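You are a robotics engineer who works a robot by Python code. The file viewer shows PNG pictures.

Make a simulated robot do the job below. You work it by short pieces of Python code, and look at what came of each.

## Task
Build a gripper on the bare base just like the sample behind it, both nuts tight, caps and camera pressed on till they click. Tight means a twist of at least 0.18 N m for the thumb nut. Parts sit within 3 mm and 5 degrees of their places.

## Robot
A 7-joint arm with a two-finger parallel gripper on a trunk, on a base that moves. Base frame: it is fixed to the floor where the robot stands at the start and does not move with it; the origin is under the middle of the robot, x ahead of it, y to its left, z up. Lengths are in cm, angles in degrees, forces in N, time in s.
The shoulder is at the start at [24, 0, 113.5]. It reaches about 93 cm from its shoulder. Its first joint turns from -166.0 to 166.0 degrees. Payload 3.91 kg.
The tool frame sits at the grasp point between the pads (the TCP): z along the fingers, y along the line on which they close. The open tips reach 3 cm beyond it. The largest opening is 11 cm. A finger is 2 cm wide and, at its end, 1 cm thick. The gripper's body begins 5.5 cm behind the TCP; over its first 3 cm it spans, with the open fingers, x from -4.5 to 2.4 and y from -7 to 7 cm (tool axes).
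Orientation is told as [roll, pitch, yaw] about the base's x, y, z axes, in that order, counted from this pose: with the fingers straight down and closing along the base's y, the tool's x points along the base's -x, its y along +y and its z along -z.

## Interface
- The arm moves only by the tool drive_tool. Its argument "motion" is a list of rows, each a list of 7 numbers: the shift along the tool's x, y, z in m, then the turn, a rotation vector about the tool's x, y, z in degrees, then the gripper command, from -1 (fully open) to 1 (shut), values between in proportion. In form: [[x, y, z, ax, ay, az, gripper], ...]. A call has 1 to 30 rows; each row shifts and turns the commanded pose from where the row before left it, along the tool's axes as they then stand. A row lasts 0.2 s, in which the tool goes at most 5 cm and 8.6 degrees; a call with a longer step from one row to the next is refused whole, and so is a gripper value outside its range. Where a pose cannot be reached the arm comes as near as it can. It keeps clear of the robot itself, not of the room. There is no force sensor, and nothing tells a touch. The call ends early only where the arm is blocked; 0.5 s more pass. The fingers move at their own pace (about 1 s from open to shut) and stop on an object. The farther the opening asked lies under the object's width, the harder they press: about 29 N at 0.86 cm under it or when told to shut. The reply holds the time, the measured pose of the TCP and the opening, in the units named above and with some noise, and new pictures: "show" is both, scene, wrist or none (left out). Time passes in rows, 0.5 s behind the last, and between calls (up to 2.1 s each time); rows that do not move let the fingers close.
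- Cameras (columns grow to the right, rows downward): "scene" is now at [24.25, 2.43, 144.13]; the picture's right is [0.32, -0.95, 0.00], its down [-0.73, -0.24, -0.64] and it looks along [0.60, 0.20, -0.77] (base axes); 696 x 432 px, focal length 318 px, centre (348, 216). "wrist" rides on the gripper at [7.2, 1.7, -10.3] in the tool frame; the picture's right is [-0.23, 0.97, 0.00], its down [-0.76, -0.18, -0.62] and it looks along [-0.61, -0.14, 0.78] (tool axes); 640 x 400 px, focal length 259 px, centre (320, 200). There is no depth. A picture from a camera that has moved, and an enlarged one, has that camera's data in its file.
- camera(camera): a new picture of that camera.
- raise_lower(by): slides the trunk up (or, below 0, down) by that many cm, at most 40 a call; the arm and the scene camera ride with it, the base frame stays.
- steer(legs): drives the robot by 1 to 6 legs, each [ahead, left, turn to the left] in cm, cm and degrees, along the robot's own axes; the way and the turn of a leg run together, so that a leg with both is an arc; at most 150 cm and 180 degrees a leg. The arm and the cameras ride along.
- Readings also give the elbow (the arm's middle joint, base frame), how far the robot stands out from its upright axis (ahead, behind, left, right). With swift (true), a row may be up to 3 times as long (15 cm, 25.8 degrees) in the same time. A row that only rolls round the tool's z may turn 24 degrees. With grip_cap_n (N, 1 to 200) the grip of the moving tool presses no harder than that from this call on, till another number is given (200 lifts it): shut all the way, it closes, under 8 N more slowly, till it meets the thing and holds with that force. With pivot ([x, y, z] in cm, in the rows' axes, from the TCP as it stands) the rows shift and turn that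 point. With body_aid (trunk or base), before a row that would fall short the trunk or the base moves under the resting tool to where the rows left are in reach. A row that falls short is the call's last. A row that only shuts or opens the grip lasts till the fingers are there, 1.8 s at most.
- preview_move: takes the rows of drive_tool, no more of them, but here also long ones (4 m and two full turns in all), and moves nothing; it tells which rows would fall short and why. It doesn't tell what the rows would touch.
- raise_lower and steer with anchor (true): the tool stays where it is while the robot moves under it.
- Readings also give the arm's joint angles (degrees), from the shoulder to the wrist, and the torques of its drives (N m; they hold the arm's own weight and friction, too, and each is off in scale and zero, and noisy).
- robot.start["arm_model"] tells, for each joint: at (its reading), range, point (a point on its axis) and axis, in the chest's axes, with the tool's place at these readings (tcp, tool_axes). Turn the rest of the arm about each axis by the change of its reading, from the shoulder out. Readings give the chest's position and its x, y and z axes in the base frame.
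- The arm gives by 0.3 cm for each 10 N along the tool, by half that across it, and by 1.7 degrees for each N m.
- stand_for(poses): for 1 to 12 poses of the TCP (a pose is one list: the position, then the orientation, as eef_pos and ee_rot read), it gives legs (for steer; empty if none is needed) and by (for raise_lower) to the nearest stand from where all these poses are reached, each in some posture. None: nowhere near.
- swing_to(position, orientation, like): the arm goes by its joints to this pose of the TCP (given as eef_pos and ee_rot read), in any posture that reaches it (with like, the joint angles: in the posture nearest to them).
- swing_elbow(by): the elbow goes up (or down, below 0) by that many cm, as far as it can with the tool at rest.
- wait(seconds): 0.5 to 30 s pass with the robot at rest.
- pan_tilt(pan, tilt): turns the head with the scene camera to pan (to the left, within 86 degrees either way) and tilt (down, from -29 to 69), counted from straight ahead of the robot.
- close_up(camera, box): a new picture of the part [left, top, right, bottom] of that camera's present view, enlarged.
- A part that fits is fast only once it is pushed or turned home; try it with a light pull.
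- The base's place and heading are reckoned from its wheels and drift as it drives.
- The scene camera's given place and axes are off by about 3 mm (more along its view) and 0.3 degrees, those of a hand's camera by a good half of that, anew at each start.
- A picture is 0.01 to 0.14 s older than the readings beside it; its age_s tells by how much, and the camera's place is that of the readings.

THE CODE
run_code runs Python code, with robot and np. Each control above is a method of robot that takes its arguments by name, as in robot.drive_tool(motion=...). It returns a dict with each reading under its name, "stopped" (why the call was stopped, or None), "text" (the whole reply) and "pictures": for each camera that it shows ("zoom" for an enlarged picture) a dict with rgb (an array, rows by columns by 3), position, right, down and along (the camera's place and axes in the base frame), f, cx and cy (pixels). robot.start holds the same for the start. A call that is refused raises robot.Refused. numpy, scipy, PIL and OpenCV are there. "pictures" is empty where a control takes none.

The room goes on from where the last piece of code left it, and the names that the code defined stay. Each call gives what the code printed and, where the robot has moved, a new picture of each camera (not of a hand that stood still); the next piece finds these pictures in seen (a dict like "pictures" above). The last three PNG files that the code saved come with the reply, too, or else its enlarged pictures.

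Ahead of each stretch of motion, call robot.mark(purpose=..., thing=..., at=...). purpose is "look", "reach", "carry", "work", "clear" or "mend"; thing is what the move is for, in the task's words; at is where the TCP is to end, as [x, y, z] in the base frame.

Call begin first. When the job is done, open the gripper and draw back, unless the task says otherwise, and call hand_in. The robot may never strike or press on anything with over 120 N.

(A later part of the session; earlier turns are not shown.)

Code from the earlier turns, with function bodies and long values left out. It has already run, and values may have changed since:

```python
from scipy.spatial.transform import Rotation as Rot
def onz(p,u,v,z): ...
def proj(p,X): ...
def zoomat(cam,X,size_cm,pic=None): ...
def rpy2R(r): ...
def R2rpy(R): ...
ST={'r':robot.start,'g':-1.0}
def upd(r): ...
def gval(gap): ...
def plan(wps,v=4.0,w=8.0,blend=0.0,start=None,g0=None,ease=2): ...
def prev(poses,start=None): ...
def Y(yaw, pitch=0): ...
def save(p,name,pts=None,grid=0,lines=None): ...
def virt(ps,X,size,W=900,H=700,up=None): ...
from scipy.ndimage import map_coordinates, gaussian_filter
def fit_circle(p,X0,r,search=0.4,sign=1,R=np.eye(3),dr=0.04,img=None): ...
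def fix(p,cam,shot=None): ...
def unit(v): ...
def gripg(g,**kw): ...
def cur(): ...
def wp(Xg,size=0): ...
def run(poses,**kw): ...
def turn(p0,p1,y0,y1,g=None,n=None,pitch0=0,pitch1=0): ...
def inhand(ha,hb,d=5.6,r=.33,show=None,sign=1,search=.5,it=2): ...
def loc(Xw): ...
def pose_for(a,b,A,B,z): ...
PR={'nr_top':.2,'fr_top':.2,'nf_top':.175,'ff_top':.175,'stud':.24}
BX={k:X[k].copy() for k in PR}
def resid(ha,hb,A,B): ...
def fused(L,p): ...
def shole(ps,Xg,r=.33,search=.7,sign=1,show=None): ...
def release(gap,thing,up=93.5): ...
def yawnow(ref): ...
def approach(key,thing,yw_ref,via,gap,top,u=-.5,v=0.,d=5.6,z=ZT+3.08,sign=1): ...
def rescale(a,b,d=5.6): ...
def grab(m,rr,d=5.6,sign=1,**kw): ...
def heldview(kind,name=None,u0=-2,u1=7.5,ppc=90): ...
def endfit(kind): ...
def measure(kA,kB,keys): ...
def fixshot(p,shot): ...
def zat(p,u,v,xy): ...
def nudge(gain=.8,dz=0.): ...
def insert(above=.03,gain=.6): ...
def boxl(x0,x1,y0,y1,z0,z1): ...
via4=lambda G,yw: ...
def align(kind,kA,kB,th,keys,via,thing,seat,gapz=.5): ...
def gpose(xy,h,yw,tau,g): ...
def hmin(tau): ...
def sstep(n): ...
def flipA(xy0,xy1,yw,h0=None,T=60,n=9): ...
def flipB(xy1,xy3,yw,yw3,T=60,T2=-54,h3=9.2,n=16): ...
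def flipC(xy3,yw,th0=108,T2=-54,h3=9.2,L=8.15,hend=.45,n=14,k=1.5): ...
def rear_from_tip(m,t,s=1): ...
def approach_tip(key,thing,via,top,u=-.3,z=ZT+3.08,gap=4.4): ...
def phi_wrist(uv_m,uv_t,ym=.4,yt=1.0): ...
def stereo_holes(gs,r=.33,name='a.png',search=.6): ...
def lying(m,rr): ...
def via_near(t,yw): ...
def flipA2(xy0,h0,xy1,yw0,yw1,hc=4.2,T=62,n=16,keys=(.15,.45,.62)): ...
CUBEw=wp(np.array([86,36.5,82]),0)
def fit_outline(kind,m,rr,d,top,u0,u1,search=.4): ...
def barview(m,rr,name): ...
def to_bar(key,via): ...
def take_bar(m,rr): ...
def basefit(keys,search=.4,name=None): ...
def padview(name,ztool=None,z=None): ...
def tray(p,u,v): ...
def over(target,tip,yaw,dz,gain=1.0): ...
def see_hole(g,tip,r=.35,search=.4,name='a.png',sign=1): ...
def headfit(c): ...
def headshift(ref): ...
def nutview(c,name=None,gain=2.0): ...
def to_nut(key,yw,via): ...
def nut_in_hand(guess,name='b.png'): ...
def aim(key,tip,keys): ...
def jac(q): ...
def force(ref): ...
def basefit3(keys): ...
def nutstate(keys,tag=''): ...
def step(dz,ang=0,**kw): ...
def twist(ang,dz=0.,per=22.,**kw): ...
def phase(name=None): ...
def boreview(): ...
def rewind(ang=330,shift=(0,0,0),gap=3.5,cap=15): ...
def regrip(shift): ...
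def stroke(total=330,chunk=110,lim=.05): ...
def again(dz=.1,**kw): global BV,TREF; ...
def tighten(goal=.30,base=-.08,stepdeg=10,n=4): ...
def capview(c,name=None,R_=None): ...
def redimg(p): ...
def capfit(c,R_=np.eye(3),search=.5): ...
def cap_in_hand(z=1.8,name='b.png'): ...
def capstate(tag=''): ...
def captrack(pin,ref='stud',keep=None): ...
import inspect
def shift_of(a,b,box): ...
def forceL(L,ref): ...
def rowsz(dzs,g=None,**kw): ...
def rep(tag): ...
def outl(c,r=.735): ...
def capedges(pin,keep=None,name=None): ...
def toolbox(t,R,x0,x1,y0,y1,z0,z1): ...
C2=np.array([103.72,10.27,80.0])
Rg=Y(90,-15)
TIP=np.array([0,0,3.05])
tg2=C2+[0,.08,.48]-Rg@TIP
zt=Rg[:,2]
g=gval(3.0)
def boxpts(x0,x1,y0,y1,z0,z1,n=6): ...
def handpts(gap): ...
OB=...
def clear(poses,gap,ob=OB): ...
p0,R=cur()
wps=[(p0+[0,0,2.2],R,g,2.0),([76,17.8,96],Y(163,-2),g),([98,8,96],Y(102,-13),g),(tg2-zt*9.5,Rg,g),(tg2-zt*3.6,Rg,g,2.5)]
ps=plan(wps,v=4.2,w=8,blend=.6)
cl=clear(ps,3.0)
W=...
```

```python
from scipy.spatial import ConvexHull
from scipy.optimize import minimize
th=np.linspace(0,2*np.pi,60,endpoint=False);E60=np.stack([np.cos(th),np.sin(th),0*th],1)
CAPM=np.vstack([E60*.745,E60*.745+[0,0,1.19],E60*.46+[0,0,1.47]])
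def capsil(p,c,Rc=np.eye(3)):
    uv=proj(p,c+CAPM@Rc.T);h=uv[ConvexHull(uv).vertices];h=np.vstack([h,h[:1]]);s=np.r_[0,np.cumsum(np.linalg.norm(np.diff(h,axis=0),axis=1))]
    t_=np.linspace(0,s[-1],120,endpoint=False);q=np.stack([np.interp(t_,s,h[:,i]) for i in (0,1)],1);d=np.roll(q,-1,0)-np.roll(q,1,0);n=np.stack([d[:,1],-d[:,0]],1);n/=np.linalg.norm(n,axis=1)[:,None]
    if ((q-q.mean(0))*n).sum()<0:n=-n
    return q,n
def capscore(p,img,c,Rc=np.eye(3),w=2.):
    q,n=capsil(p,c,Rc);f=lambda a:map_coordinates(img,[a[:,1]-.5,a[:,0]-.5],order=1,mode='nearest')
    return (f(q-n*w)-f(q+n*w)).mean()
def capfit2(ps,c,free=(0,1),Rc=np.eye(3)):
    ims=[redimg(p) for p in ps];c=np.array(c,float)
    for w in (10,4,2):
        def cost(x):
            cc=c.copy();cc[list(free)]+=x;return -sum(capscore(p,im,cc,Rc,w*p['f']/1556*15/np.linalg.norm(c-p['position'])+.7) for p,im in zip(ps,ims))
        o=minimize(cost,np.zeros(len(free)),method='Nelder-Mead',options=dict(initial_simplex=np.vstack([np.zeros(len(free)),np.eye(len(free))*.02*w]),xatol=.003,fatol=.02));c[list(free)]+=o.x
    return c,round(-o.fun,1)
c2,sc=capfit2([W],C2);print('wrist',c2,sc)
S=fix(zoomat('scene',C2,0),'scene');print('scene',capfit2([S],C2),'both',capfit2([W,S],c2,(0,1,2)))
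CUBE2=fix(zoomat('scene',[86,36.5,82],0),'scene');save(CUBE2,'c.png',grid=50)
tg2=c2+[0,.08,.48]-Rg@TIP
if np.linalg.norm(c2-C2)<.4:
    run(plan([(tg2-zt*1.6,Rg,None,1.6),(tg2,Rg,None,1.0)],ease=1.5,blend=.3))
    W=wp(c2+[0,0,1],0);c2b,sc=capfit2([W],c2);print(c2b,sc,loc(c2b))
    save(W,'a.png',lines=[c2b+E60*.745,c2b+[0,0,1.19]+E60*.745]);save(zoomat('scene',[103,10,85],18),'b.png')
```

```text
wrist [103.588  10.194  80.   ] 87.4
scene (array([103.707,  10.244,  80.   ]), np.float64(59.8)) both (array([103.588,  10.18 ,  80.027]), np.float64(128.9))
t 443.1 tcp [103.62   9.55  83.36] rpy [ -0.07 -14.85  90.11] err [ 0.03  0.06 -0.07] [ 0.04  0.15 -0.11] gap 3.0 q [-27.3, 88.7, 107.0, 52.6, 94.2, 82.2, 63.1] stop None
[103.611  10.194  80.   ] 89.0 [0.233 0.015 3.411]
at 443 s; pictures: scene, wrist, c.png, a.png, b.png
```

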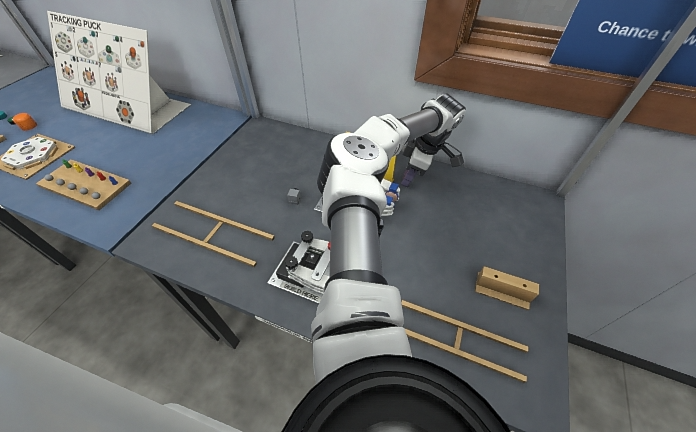

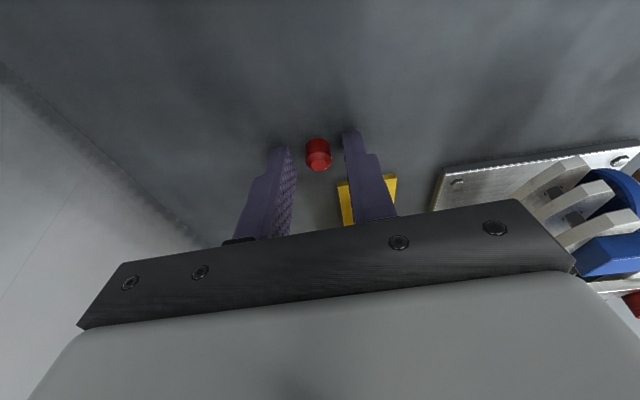

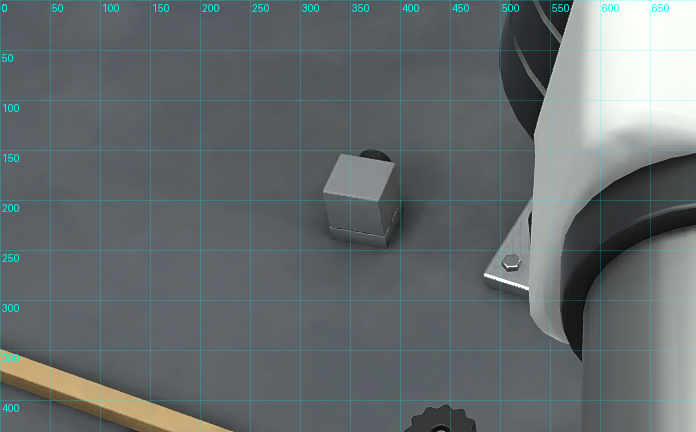

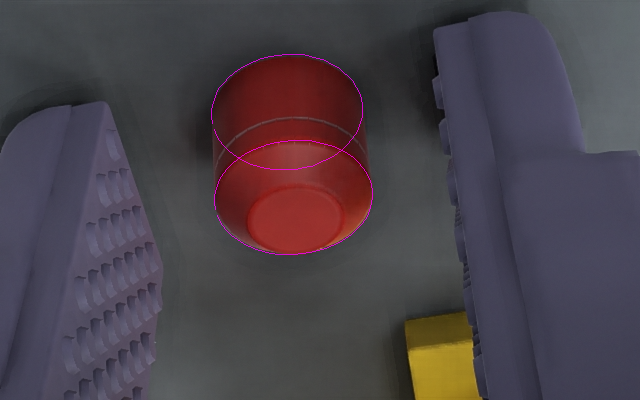

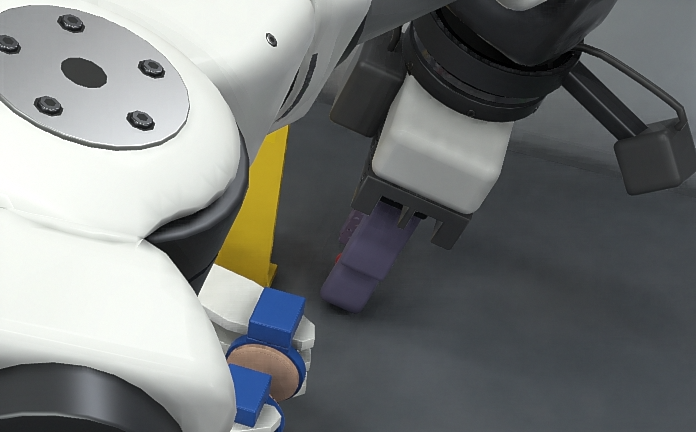

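```python
gripg(1.0)
W=wp(c2b+[0,0,1],0);c2c,sc=capfit2([W],c2b);CB2=loc(c2c);RC2=ST['T'][1].T.copy();print(c2c,sc,'in hand',CB2)
Rp=Y(176.5,-15);tp=BX['nf_top']+[0,0,1.3]-Rp@CB2;print(tp)
p0,R=cur()
wps=[(p0-zt*3,Rg,None,2.2),(p0-zt*10,Rg,None),([97,8,96.2],Y(103,-15),None),([68,17.5,96.5],Y(168,-15),None),(tp+[0,0,1.2],Rp,None,2.5),(tp,Rp,None,1.5)]
ps=plan(wps,v=4.2,w=8,blend=.6);cl=clear(ps,1.5);print({k:v[1:].min() for k,v in cl.items()});print(cl['build'][-8:]);r=prev(ps)
if 'every row' in r['text'] and 1.3<ST['r']['finger_gap']<1.55:
    robot.mark(purpose='carry',thing='second red cap',at=list(map(float,tp-[0,0,2.1])))
    run(ps)
    t,R=ST['T'];c=t+R@CB2;W=wp(BX['nf_top']+[0,0,.8],7)
    save(W,'a.png',lines=[c+E60*.745,c+[0,0,1.19]+E60*.745,BX['nf_top']+E60*.175]);S=fix(zoomat('scene',BX['nf_top'],0),'scene');save(S,'b.png',lines=[c+E60*.745,BX['nf_top']+E60*.175])
```

```text
t 443.8 tcp [103.6    9.58  83.36] gap 1.37 None
[103.606  10.249  80.   ] 57.2 in hand [0.229 0.001 3.416]
[64.662 20.424 93.565]
{'sign': np.float64(1.8), 'sample': np.float64(1.7), 'samplecam': np.float64(5.4), 'build': np.float64(0.7)}
[4.7 3.6 3.5 3.5 2.9 1.9 1.  0.7]
18 every row is in reach
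t 447.7 tcp [64.71 20.3  93.64] rpy [ -0.01 -14.99 176.43] err [ 0.04 -0.12  0.08] [0.02 0.01 0.06] gap 1.37 q [-91.5, 105.0, 97.7, 128.2, 75.0, 87.7, -29.9] stop None
at 448 s; pictures: scene, wrist, a.png, b.png
```

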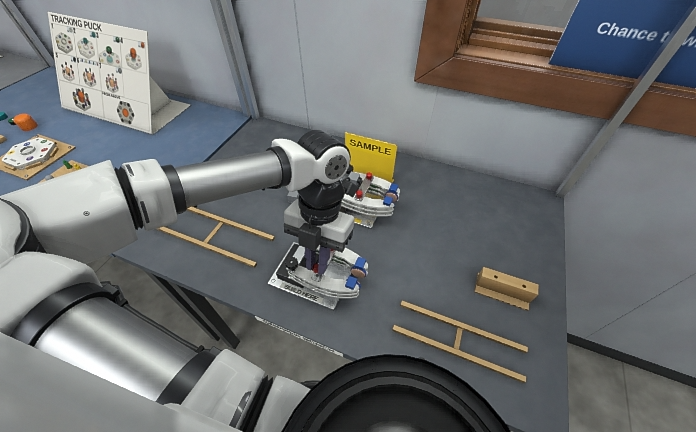

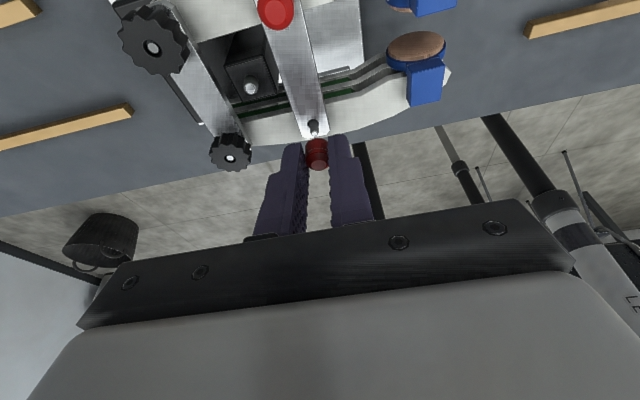

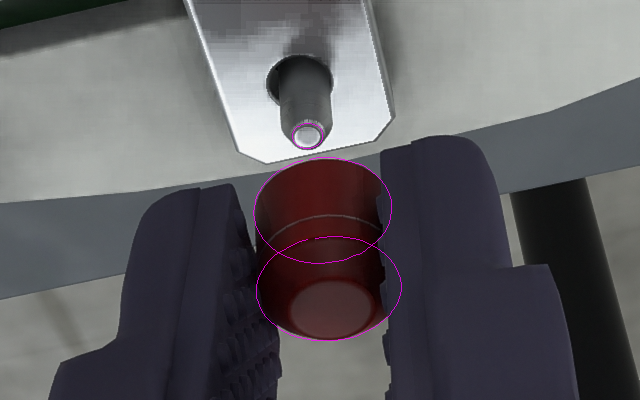

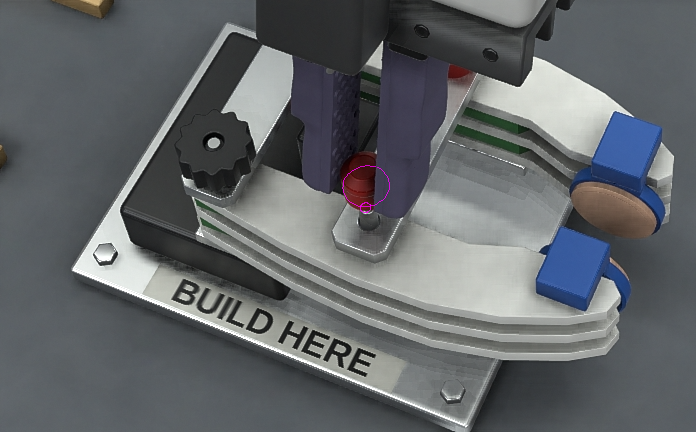

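```python
def rowsb(ds,g=None,**kw):
    """rows given as shifts in the base frame (cm); a number is a step down"""
    g=ST['g'] if g is None else g;R=ST['T'][1]
    rows=[[*map(float,R.T@(np.array([0,0,-d]) if np.isscalar(d) else np.array(d,float))/100),0,0,0,float(g)] for d in ds]
    r=upd(robot.drive_tool(motion=rows,**kw));ST['g']=g;cur();return r
def pinfit(key):
    W=wp(BX[key],0);c,sc=fit_circle(W,BX[key],PR[key],.3,-1,dr=.03);return c,sc,W
c,sc,W=pinfit('nf_top');t,R=ST['T'];e=t+R@CB2-c;print('pin',c,sc,'offset',e.round(3))
t1=c+[0,0,.25]-Rp@CB2;t1[:2]+=.15*e[:2]
run(plan([(t1,Rp,None,.8)],ease=1))
d,ims=basefit(['stud','nr_top']);t,R=ST['T'];print('shift',d,'offset',(t+R@CB2-BX['nf_top']-d).round(3))
TREF=np.array(ST['r']['joint torques']);c_=t+R@CB2
save(wp(BX['nf_top'],5),'a.png',lines=[c_+E60*.745,BX['nf_top']+d+E60*.175,BX['nf_top']+d-[0,0,.9]+E60*.37]);save(fix(zoomat('scene',BX['nf_top'],0),'scene'),'b.png')
```

```text
pin [64.047 20.451 88.907] 8.864471549235105 offset [-0.002 -0.11   1.377]
t 448.6 tcp [64.69 20.49 92.45] rpy [  0.01 -14.97 176.39] err [-0.02  0.09 -0.07] [0.02 0.03 0.11] gap 1.37 q [-91.1, 104.2, 99.3, 128.0, 76.5, 86.9, -29.9] stop None
using ['stud', 'nr_top']
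base offset [0.02 0.02 0.  ] 9.0
shift [0.02 0.02 0.  ] offset [0.01  0.046 0.183]
at 449 s; pictures: scene, wrist, a.png, b.png
```

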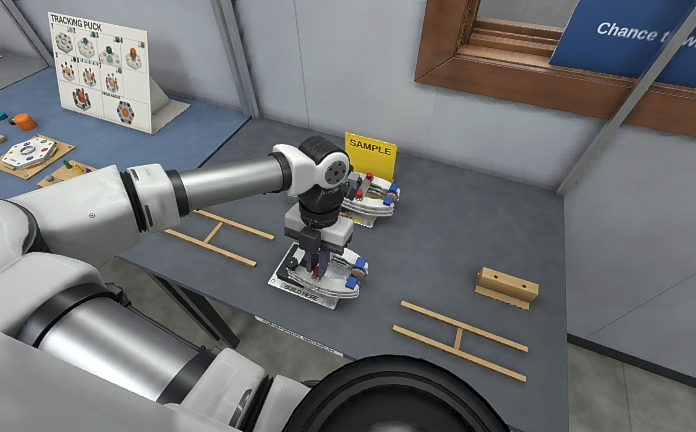

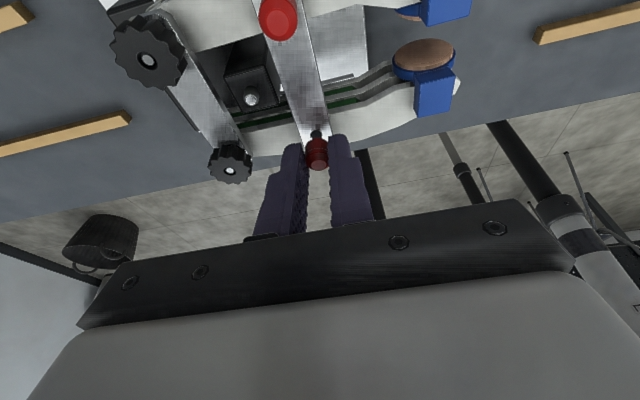

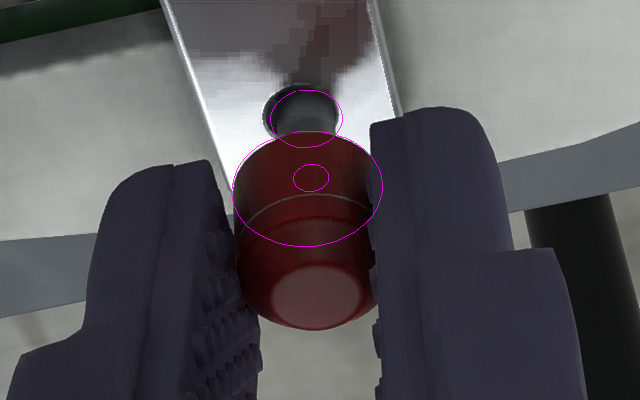

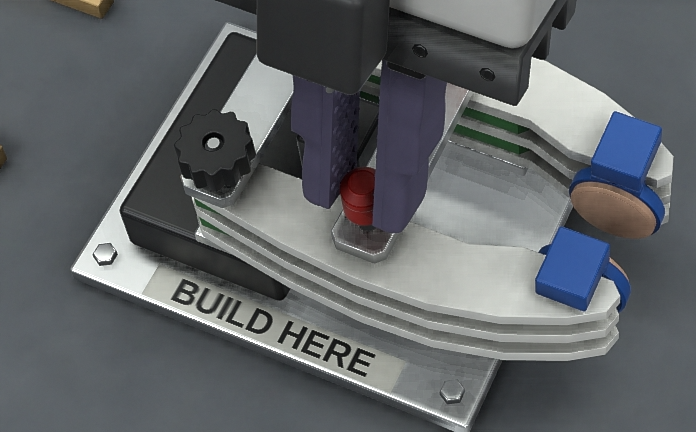

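```python
robot.mark(purpose='work',thing='second red cap, press it on',at=list(map(float,ST['T'][0]-[0,0,1.1])))
KQ=[]
def rep2(tag):
    rep(tag);t,R=ST['T'];print('   cap bottom',(t+R@CB2).round(2),capedges('nf_top',KQ))
rowsb([[0,-.02,-.3],.35,.3,0]);rep2('down')
if force(TREF)[2]<7 and (ST['T'][0]+ST['T'][1]@CB2)[2]<88.35:
    for i in range(4):
        rowsb([.3,0]);rep2('press')
        if force(TREF)[2]>14: break
save(np.hstack(KQ),'a.png')
```

```text
down t 449.5 eef [64.75, 20.48, 91.64] fused [64.7  20.45 91.62] F [-0.1 -0.1  1.5] gap 1.37 None
   cap bottom [64.03 20.48 88.27] [ 0.11   nan -1.03   nan]
press t 450.0 eef [64.76, 20.48, 91.62] fused [64.7  20.45 91.6 ] F [-0.1  0.4  7. ] gap 1.37 None
   cap bottom [64.04 20.49 88.24] [ 0.115    nan -1.03     nan]
press t 450.5 eef [64.73, 20.39, 91.49] fused [64.74 20.37 91.41] F [-1.9  0.6 16.2] gap 1.36 None
   cap bottom [64.07 20.41 88.06] [ 0.11     nan -1.035    nan]
at 451 s; pictures: scene, wrist, a.png
```

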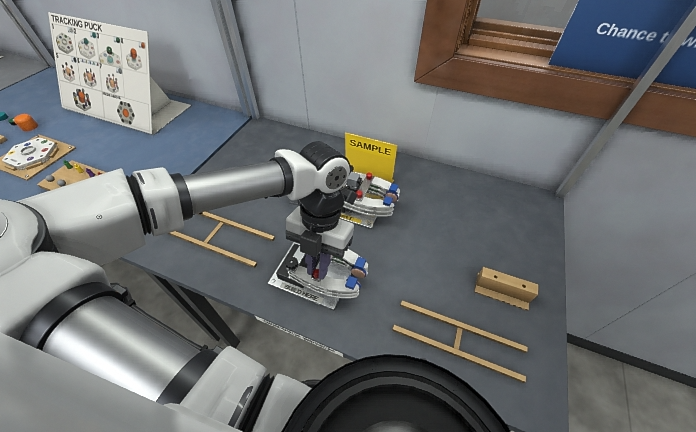

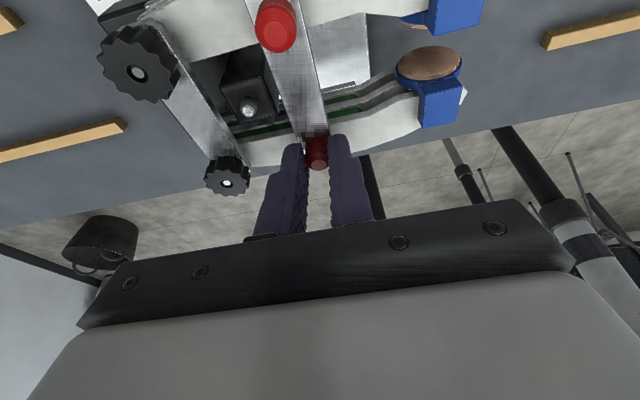

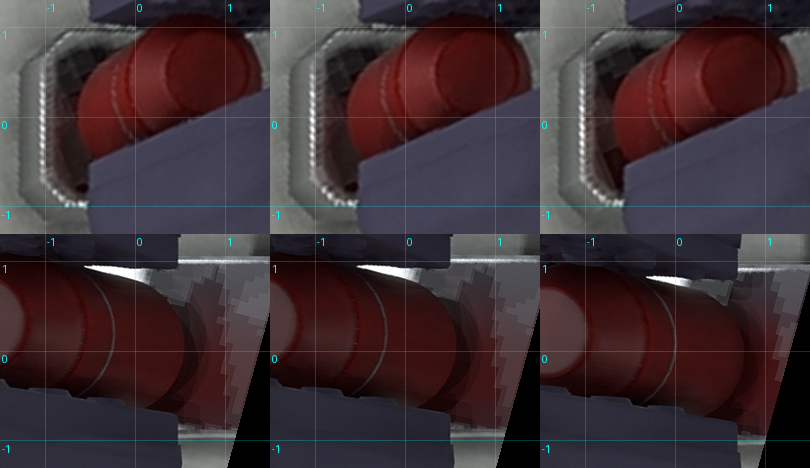

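```python
robot.mark(purpose='work',thing='second red cap, light pull',at=list(map(float,ST['T'][0]+[0,0,.5])))
rowsb([-.3,-.25,0]);rep('eased')
gripg(gval(2.0));rep2('open')
TREF=np.array(ST['r']['joint torques'])
gripg(1.0,grip_cap_n=1);rep('gripped')
rowsb([-.15,-.15,-.15,0]);rep2('pulled')
save(np.hstack(KQ[1:]),'a.png')
```

```text
eased t 451.2 eef [64.73, 20.39, 91.49] fused [64.69 20.39 91.47] F [-0.4 -0.1  1.1] gap 1.36 None
t 452.0 tcp [64.72 20.41 91.5 ] gap 1.98 None
open t 452.0 eef [64.73, 20.39, 91.5] fused [64.72 20.41 91.5 ] F [ 0.4 -0.2 -0.8] gap 1.98 None
   cap bottom [64.06 20.45 88.14] [ 0.105    nan -1.03     nan]
t 454.2 tcp [64.71 20.43 91.52] gap 1.44 None
gripped t 454.2 eef [64.72, 20.41, 91.52] fused [64.71 20.43 91.52] F [0.  0.3 0.2] gap 1.44 None
pulled t 455.1 eef [64.76, 20.42, 91.87] fused [64.73 20.35 91.92] F [ 0.2  0.1 -0.3] gap 1.45 None
   cap bottom [64.07 20.39 88.56] [ 0.12   nan -1.03   nan]
at 455 s; pictures: scene, wrist, a.png
```

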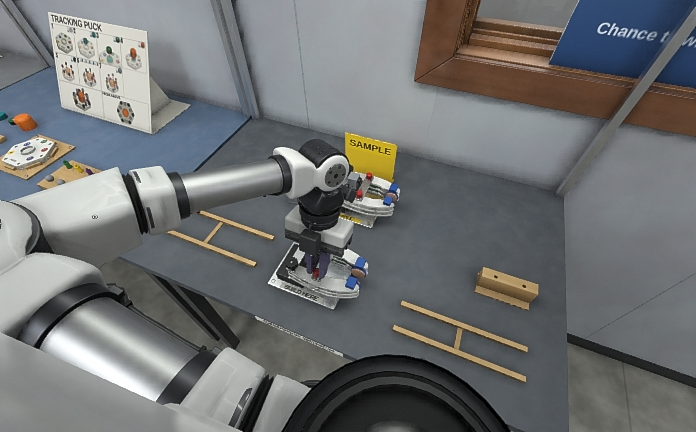

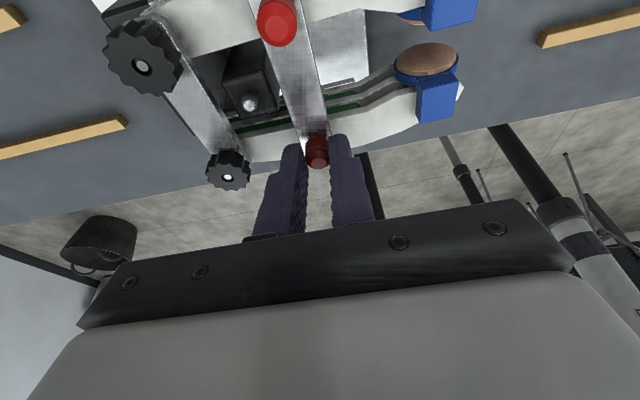

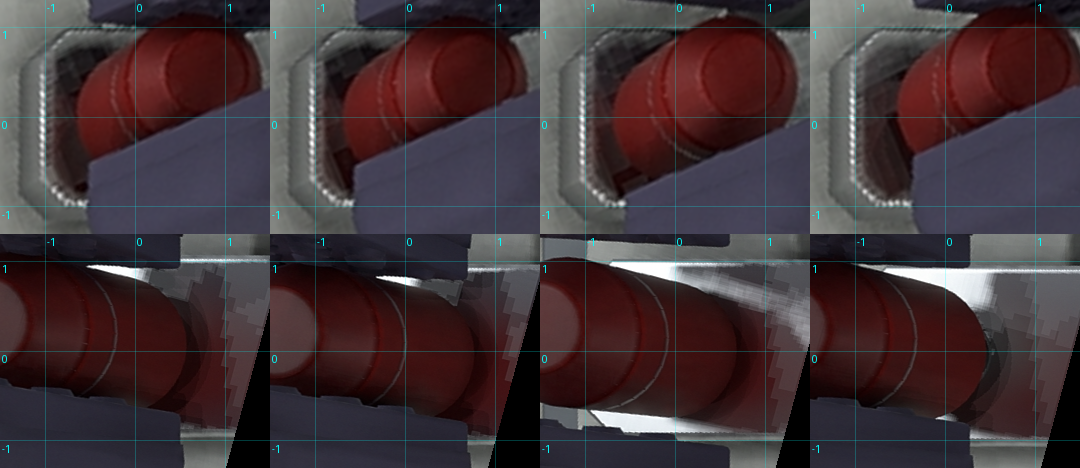

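```python
PN=np.array([64.05,20.45,88.9]);R0=Y(176.5)
robot.mark(purpose='mend',thing='second red cap',at=[64.72,20.42,91.65])
rowsb([-.5,-.6,0,.5,.45,.3,0]);rep2('set')
robot.mark(purpose='reach',thing='second red cap, fingertips on its top',at=[64.05,20.45,93.2])
gripg(gval(2.2),grip_cap_n=200);rep2('open')
run(plan([([PN[0],PN[1],93.25],R0,None)],v=1.2,w=6,ease=1));rep2('above')
W=wp(PN,0);S=fix(zoomat('scene',PN,0),'scene');print(capfit2([W,S],[PN[0],PN[1],88.1],(0,1,2)))
save(np.hstack(KQ[-5:]),'a.png')
```

```text
set t 456.6 eef [64.8, 20.32, 91.65] fused [64.75 20.36 91.73] F [-0.3  0.6  0.8] gap 1.45 None
   cap bottom [63.65 20.44 88.49] [ 0.12     nan -1.035    nan]
t 457.4 tcp [64.74 20.34 91.73] gap 2.16 None
open t 457.4 eef [64.8, 20.31, 91.65] fused [64.74 20.34 91.73] F [0.1 0.1 0.5] gap 2.16 None
   cap bottom [63.64 20.43 88.49] [ 0.11   nan -1.03   nan]
t 463.7 tcp [66.06 20.36 92.7 ] rpy [-0.34 29.85  0.42] err [ 2.01 -0.09 -0.55] [ -2.26 -29.76  -0.5 ] gap 2.16 q [-81.8, 101.4, 101.9, 116.7, 68.5, 99.4, 143.3] stop None
above t 463.7 eef [66.03, 20.35, 92.67] fused [66.06 20.36 92.7 ] F [ 0.5 -0.5 -2.2] gap 2.16 None
   cap bottom [64.56 20.31 89.62] [ 0.35     nan -1.035    nan]
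(array([63.796, 20.274, 88.578]), np.float64(80.2))
at 464 s; pictures: scene, wrist, a.png
```

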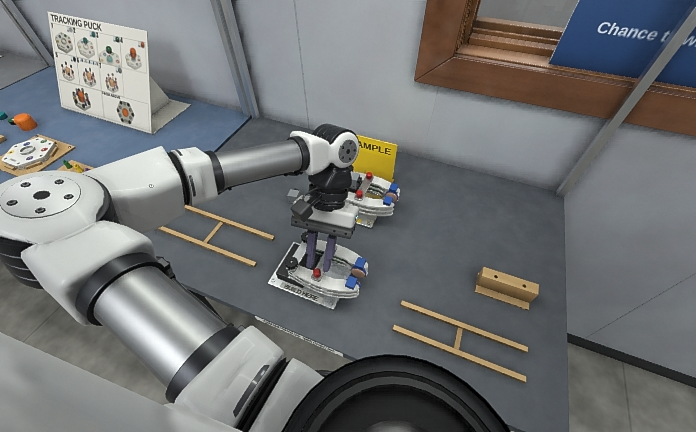

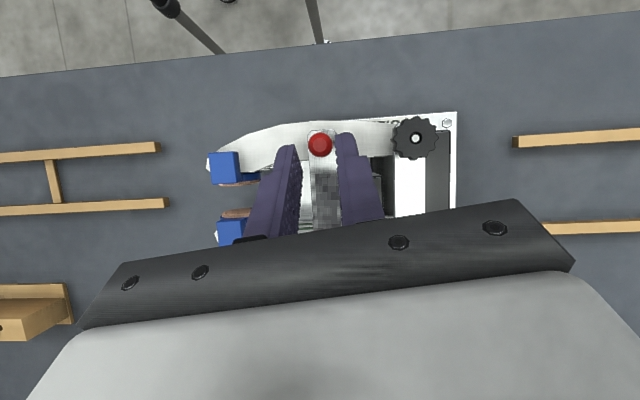

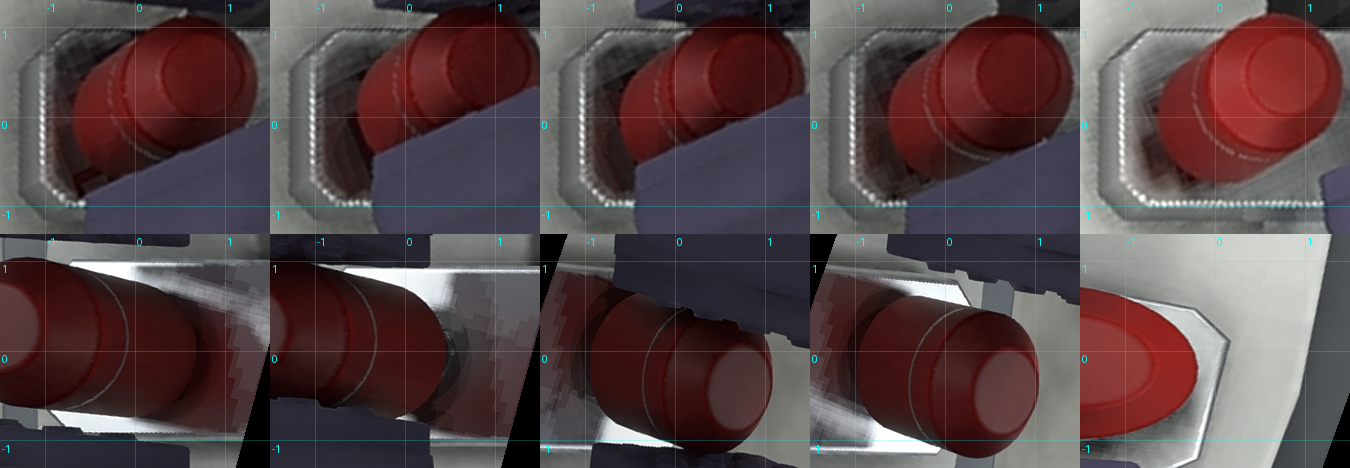

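```python
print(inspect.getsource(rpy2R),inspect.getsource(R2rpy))
R0=np.diag([-1.,1,-1])
print(ST['r']['text']);p,R=cur();print(p,R2rpy(R),R.round(3));print('tip',p+R@TIP)
W=wp(PN,0);S=fix(zoomat('scene',PN,0),'scene');print(capfit2([W,S],[PN[0],PN[1],88.1],(0,1,2)))
save(S,'a.png');save(wp(PN,12),'b.png')
```

```text
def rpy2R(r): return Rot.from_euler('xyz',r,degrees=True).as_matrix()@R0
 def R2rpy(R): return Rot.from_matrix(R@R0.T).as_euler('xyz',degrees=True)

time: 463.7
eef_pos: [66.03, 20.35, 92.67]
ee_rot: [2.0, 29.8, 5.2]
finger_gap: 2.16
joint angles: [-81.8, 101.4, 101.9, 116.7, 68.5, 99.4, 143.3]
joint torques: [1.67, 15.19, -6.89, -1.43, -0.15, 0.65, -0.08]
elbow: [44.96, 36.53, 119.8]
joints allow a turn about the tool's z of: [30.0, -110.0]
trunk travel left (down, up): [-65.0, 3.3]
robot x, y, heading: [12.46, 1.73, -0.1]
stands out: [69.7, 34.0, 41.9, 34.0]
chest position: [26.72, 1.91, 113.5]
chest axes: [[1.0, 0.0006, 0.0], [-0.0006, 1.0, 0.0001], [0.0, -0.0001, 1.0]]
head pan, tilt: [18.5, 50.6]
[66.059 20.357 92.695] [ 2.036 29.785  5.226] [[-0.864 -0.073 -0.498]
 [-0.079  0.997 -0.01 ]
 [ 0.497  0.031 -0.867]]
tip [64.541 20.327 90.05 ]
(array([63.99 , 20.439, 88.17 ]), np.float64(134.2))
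at 464 s; pictures: a.png, b.png
```

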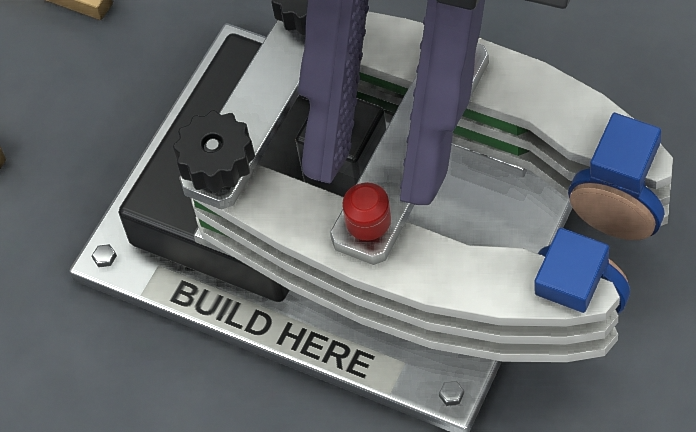

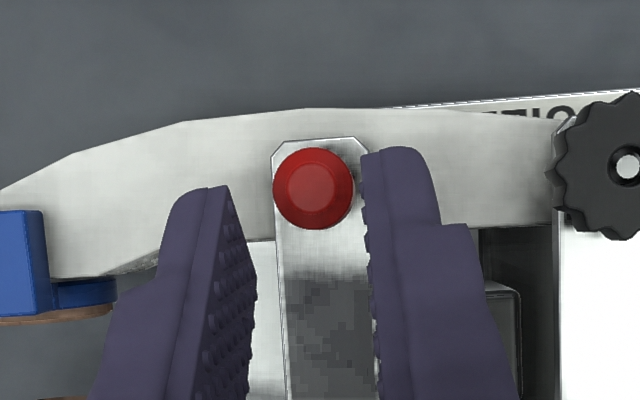

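```python
PN=np.array([64.0,20.44,88.9]);Rv=Y(5);Rm=Y(5,14)
assert np.allclose(Rv[:,2],[0,0,-1]) and Rv[0,0]<-.9
g0=ST['g']
wps=[(np.array([64.25,20.38,90.45])-Rm@TIP,Rm,g0),(np.array([*PN[:2],90.2])-Rv@TIP,Rv,1.0)]
ps=plan(wps,v=2,w=7,ease=1,blend=.3);print([(np.round(p+R@TIP,1),R2rpy(R).round(0)) for p,R,_ in ps]);r=prev(ps)
if 'every row' in r['text']:
    robot.mark(purpose='mend',thing='second red cap, fingertips on its top',at=[64.0,20.44,93.25])
    run(ps+[ps[-1]]*2);rep('above');KQ=[];print(capedges('nf_top',KQ))
    save(fix(zoomat('scene',PN,0),'scene'),'b.png')
```

```text
[(array([64.5, 20.3, 90.1]), array([ 2., 27.,  5.])), (array([64.4, 20.4, 90.2]), array([ 1., 21.,  5.])), (array([64.3, 20.4, 90.4]), array([ 0., 15.,  5.])), (array([64.2, 20.4, 90.3]), array([0., 9., 5.])), (array([64.1, 20.4, 90.2]), array([0., 3., 5.])), (array([64. , 20.4, 90.2]), array([0., 0., 5.]))]
6 every row is in reach
t 465.4 tcp [63.93 20.42 93.24] rpy [ 0.03 -0.33  4.98] err [-0.07 -0.02 -0.01] [-0.03 -0.33  0.02] gap 0.0 q [-102.6, 99.6, 93.2, 137.2, 86.0, 80.6, 141.0] stop None
above t 465.4 eef [63.97, 20.46, 93.26] fused [63.93 20.42 93.24] F [-0.7  0.3  1.3] gap 0.0 None
[ 0.36     nan -1.025    nan]
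at 465 s; pictures: scene, wrist, b.png
```

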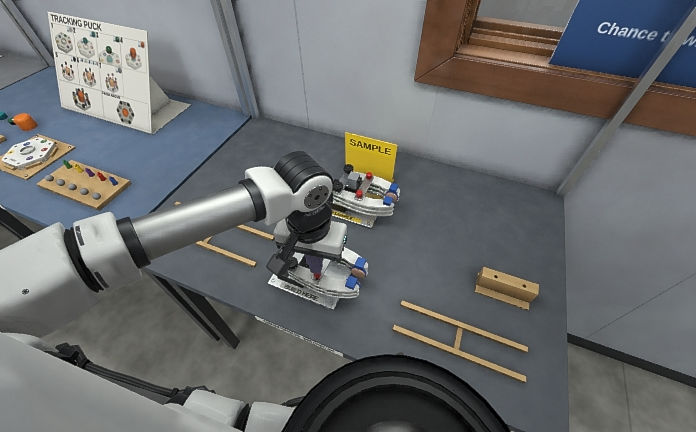

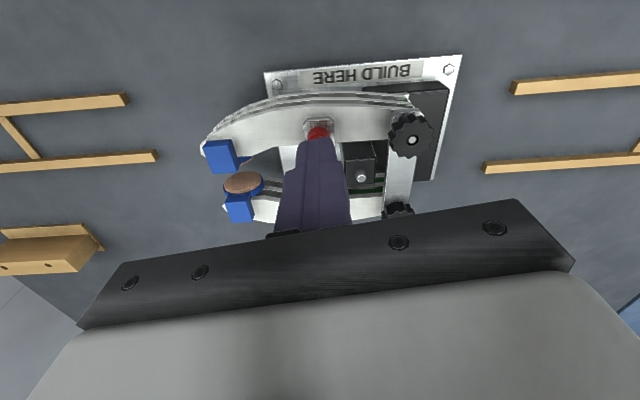

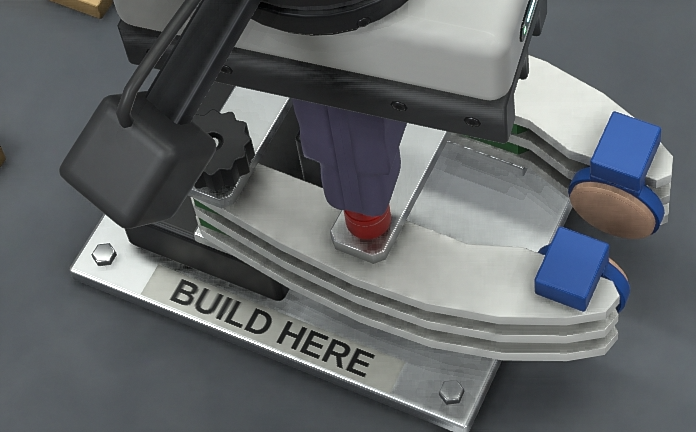

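```python
SAMC=fix(zoomat('scene',[90.5,21.5,89],0),'scene');save(SAMC,'b.png',grid=50)
TREF=np.array(ST['r']['joint torques'])
robot.mark(purpose='work',thing='second red cap, press it on',at=[64.0,20.44,92.55])
def rep3(tag): rep(tag);print('    ',capedges('nf_top',KQ))
rowsb([[.05,0,-.35],.35,0]);rep3('touch')
rowsb([.4,.3,0]);rep3('press')
for i in range(4):
    F=force(TREF)[2]
    if F>42: break
    rowsb([min(.6,max(.2,(46-F)/27)),0]);rep3('press')
tot=(force(TREF)[2])/23
robot.mark(purpose='clear',thing='second red cap',at=[64.0,20.44,93.1])
rowsb([-(tot+.55)/3]*3+[0]);rep3('off')
save(np.hstack([KQ[0],KQ[1],KQ[2],KQ[-2],KQ[-1]]),'a.png')
```

```text
touch t 466.2 eef [64.04, 20.53, 92.62] fused [64.01 20.5  92.63] F [-0.2 -0.1  4. ] gap 0.0 None
     [ 0.32   nan -1.03   nan]
press t 466.8 eef [63.99, 20.67, 92.53] fused [64.02 20.59 92.53] F [ 0.   0.3 16.7] gap 0.0 None
     [ 0.32   nan -1.03   nan]
press t 467.5 eef [63.98, 20.66, 92.52] fused [64.04 20.59 92.49] F [-2.8 -0.2 37. ] gap 0.0 None
     [ 0.315    nan -1.035    nan]
press t 468.0 eef [63.96, 20.66, 92.51] fused [64.02 20.58 92.5 ] F [-2.9  0.4 44.8] gap 0.0 None
     [ 0.32   nan -1.03   nan]
off t 469.1 eef [64.1, 20.5, 93.53] fused [64.11 20.44 93.44] F [ 0.  -0.3  0.2] gap 0.0 None
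     [ 0.32   nan -1.03   nan]
at 469 s; pictures: scene, wrist, b.png, a.png
```

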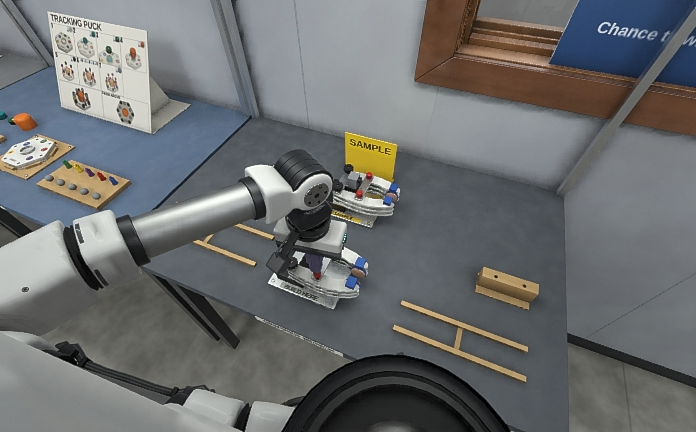

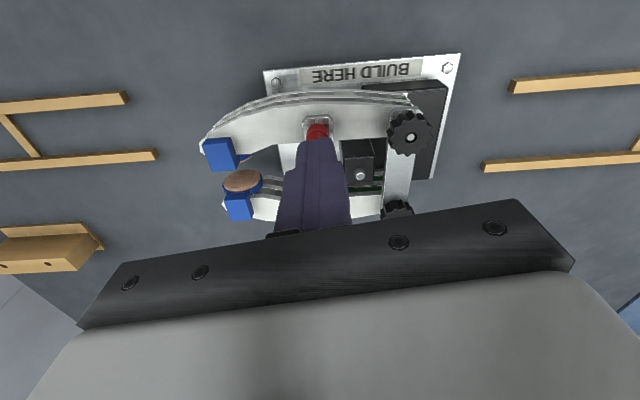

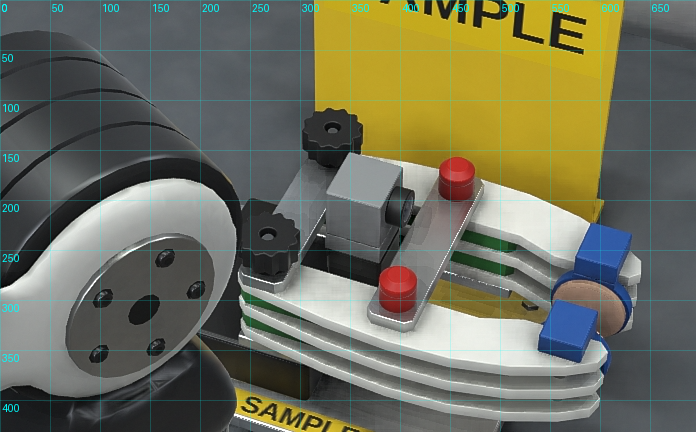

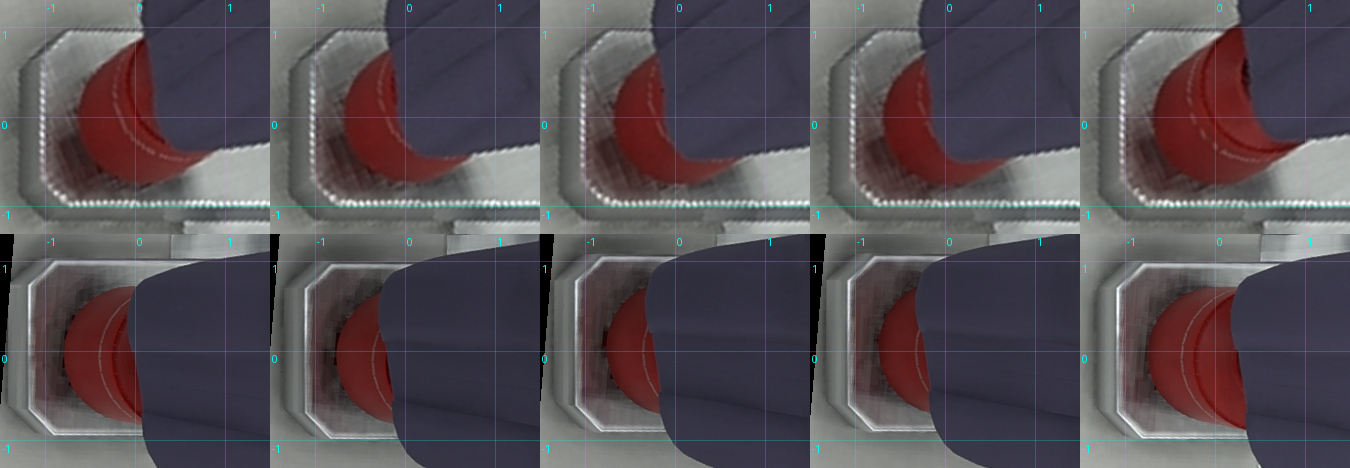

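```python
robot.mark(purpose='work',thing='second red cap, light pull',at=[64.02,20.44,92.1])
p0,R=cur();g=gval(2.1)
rowsb([0,[-.05,0,-.55],[-.03,0,-.75],p0[2]-91.72-1.3,0],g=g);rep3('around')
TREF=np.array(ST['r']['joint torques'])
gripg(1.0,grip_cap_n=1);rep('gripped')
rowsb([-.13,-.13,-.12,0]);rep3('pulled')
save(np.hstack([KQ[0],KQ[-3],KQ[-2],KQ[-1]]),'a.png')
```

```text
around t 470.9 eef [64.01, 20.51, 91.8] fused [63.97 20.48 91.65] F [-1.1  0.3  1.8] gap 2.09 None
     [ 0.11     nan -1.035    nan]
t 473.0 tcp [63.97 20.49 91.73] gap 1.47 None
gripped t 473.0 eef [64.0, 20.51, 91.83] fused [63.97 20.49 91.73] F [ 1.5 -2.7 -0.7] gap 1.47 None
pulled t 474.1 eef [63.97, 20.5, 91.94] fused [64.   20.47 91.93] F [ 0.6 -0.4 -5.3] gap 1.5 None
     [ 0.08   nan -1.03   nan]
at 474 s; pictures: scene, wrist, a.png
```

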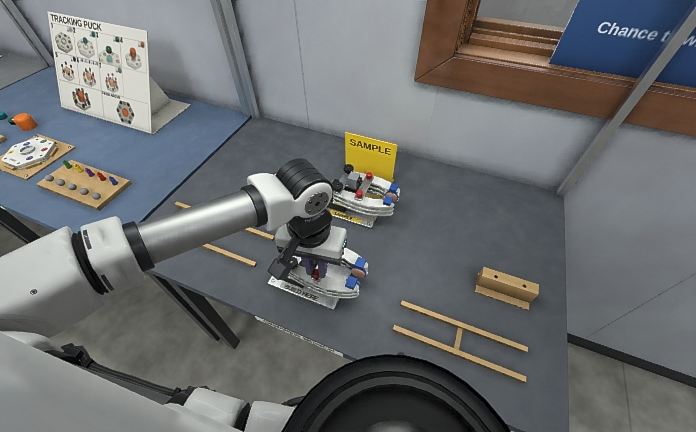

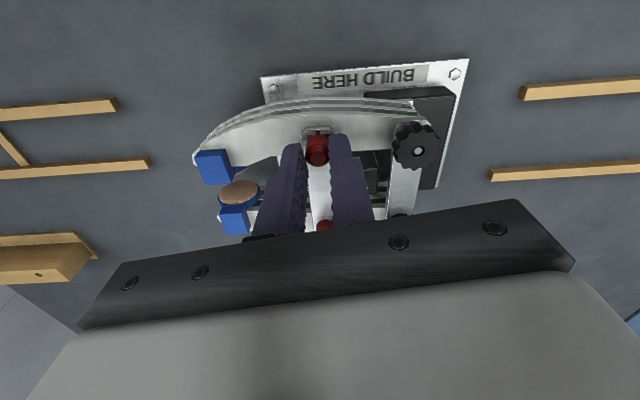

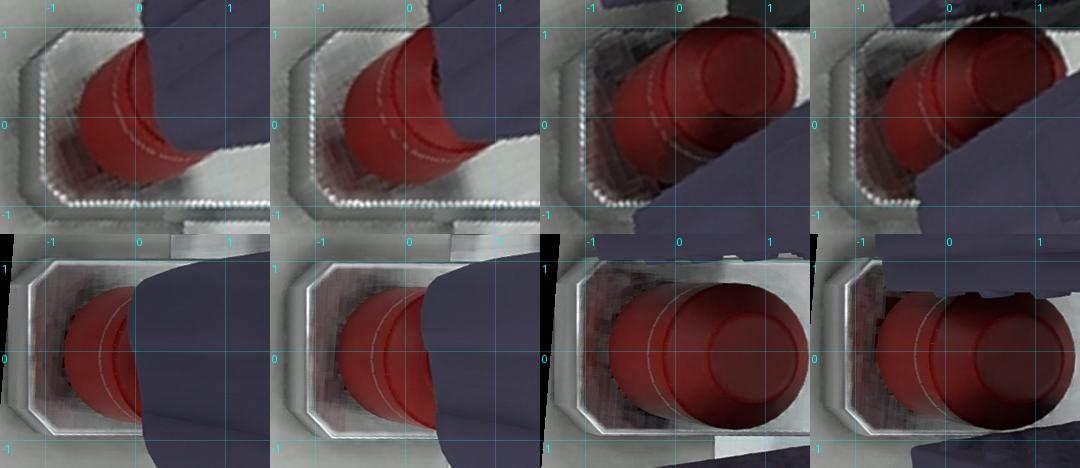

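```python
robot.mark(purpose='clear',thing='second red cap',at=[64.0,20.47,92.1])
gripg(gval(3.0),grip_cap_n=200);rep3('open')
from scipy.optimize import least_squares
def cubeedges(c,yaw,a=1.2,b=1.2,h=3.3):
    """c: middle of the underside; the lens looks along yaw"""
    R=Rot.from_euler('z',yaw,degrees=True).as_matrix();q=[(a,b),(a,-b),(-a,-b),(-a,b)]
    T=[np.array(c)+R@[x,y,h] for x,y in q];B=[np.array(c)+R@[x,y,0] for x,y in q];return T,B
def cubelines(c,yaw,**k):
    T,B=cubeedges(c,yaw,**k);return [T+T[:1],B+B[:1]]+[[t,b] for t,b in zip(T,B)]
V1=virt(CUBE2,[86,36.3,81.7],6.5,650,650);V2=virt(SAMC,onz(SAMC,366,205,89.3),6.5,650,650)
save(np.hstack([V1['rgb'],V2['rgb']]),'a.png',grid=50)
print([onz(CUBE2,*u,83.3).round(2) for u in [(341,154),(395,163),(378,202),(323,191)]],[onz(CUBE2,*u,80).round(2) for u in [(329,238),(387,249)]])
print([onz(SAMC,*u,90.7).round(2) for u in [(346,154),(403,164),(381,205),(325,194)]])
cs_=[capfit2([SAMC],onz(SAMC,*u,88.7)-[0,0,.7])[0] for u in [(397,289),(456,179)]];print(cs_)
print(type(CUBEw),CUBEw['position'] if isinstance(CUBEw,dict) else len(CUBEw))
```

```text
t 474.7 tcp [64.04 20.49 92.08] gap 2.98 None
open t 474.7 eef [64.03, 20.47, 92.06] fused [64.04 20.49 92.08] F [ 0.4 -0.   0.1] gap 2.98 None
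     [ 0.09     nan -1.035    nan]
[array([87.68, 38.27, 83.3 ]), array([87.94, 35.79, 83.3 ]), array([85.57, 35.51, 83.3 ]), array([85.39, 38.05, 83.3 ])] [array([85.52, 38.35, 80.  ]), array([85.75, 35.62, 80.  ])]
[array([91.68, 22.77, 90.7 ]), array([91.86, 20.39, 90.7 ]), array([89.32, 20.5 , 90.7 ]), array([89.19, 22.82, 90.7 ])]
[array([87.057, 19.035, 88.   ]), array([93.867, 18.602, 88.   ])]
<class 'dict'> [ 87.969  32.307 105.481]
at 475 s; pictures: scene, wrist, a.png
```

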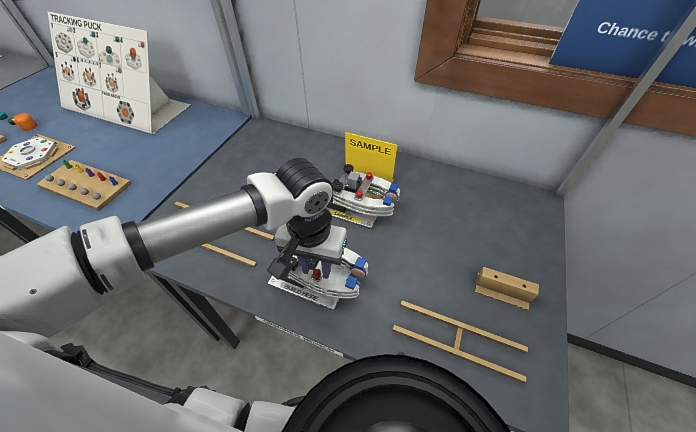

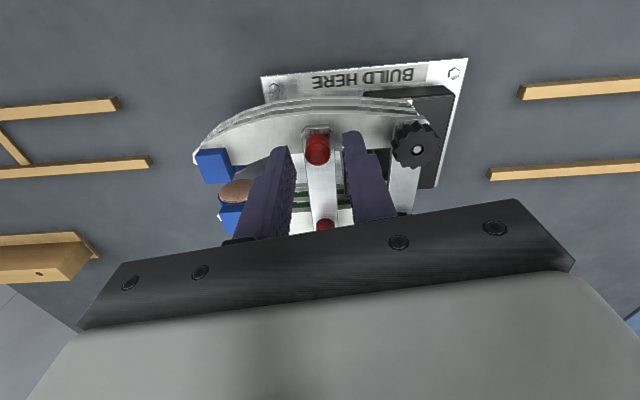

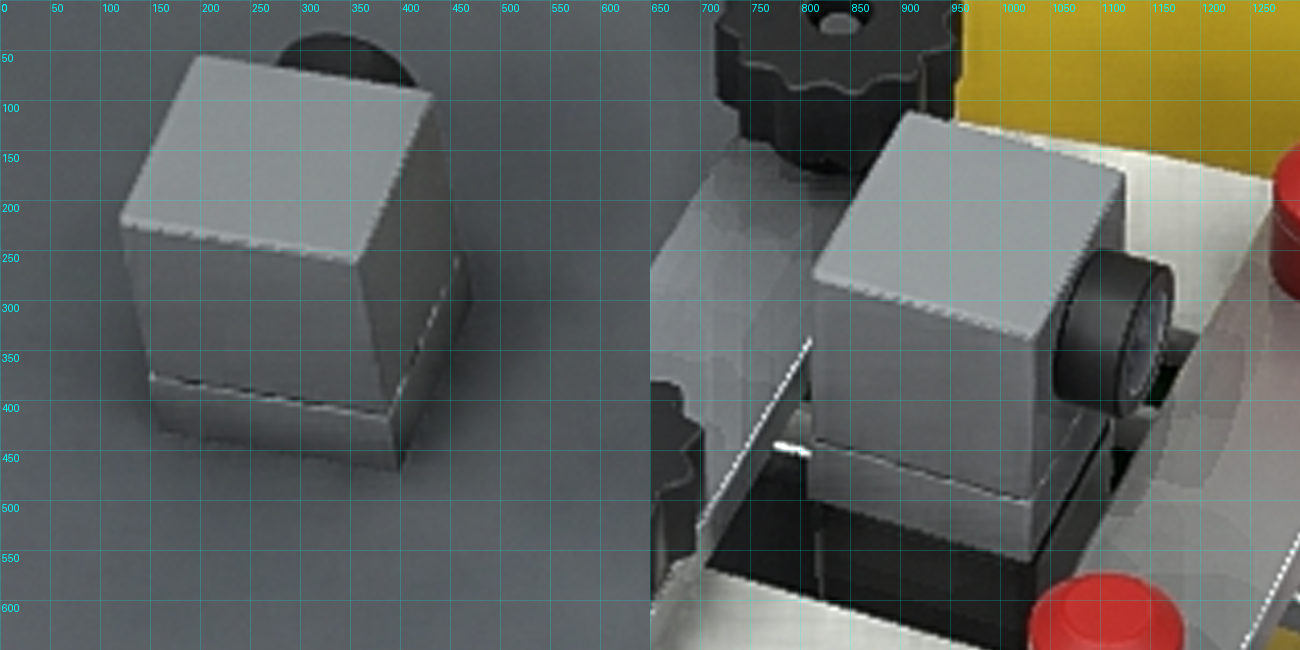

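```python
def res1(x):
    T,B=cubeedges([x[0],x[1],80],x[2],x[3],x[4],x[5])
    return (proj(V1,np.array(T+[B[3],B[2],B[1]]))-np.array([(198,55),(432,95),(357,263),(120,217),(158,430),(401,470),(471,300)])).ravel()
o=least_squares(res1,[86.6,36.9,5,1.2,1.2,3.3]);print(o.x.round(3),np.abs(o.fun).max());CU=o.x
def res2(x):
    T,B=cubeedges(x[:3],x[3],CU[3],CU[4],CU[5])
    # lens along -y: corners in order far-right, near-right, near-left, far-left
    return np.r_[(proj(V2,np.array([T[3],T[0],T[1],T[2],B[2],B[1]]))-np.array([(258,111),(476,174),(384,340),(163,272),(158,497),(381,562)])).ravel(),(x[2]-87.4)*100]
o2=least_squares(res2,[90.5,21.6,87.4,-93]);print(o2.x.round(3),np.abs(o2.fun).max())
mid=(cs_[0]+cs_[1])/2;exs=unit(cs_[1]-cs_[0]);eys=np.cross([0,0,1],exs);print('sample yaw',np.degrees(np.arctan2(exs[1],exs[0])),'camera in sample',((o2.x[:3]-mid)@exs).round(2),((o2.x[:3]-mid)@eys).round(2))
midb=(BX['nf_top']+BX['ff_top'])/2;exb=unit(BX['ff_top']-BX['nf_top']);eyb=np.cross([0,0,1],exb);print('build yaw',np.degrees(np.arctan2(exb[1],exb[0])),'stud',((BX['stud']-midb)@exb).round(2),((BX['stud']-midb)@eyb).round(2),BX['stud'])
save(V1,'a.png',lines=cubelines([CU[0],CU[1],80],CU[2],a=CU[3],b=CU[4],h=CU[5]))
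save(CUBEw,'b.png',lines=cubelines([CU[0],CU[1],80],CU[2],a=CU[3],b=CU[4],h=CU[5]))
save(wp(BX['stud'],6),'c.png')
```

```text
[86.815 37.015  5.598  1.172  1.278  3.096] 3.912666969494012
[ 90.671  21.624  87.403 -93.462] 4.034530236624107
sample yaw -3.6403611653813908 camera in sample 0.03 2.81
build yaw -3.4919560112831425 stud -0.0 2.8 [67.564 23.053 88.257]
at 475 s; pictures: a.png, b.png, c.png
```

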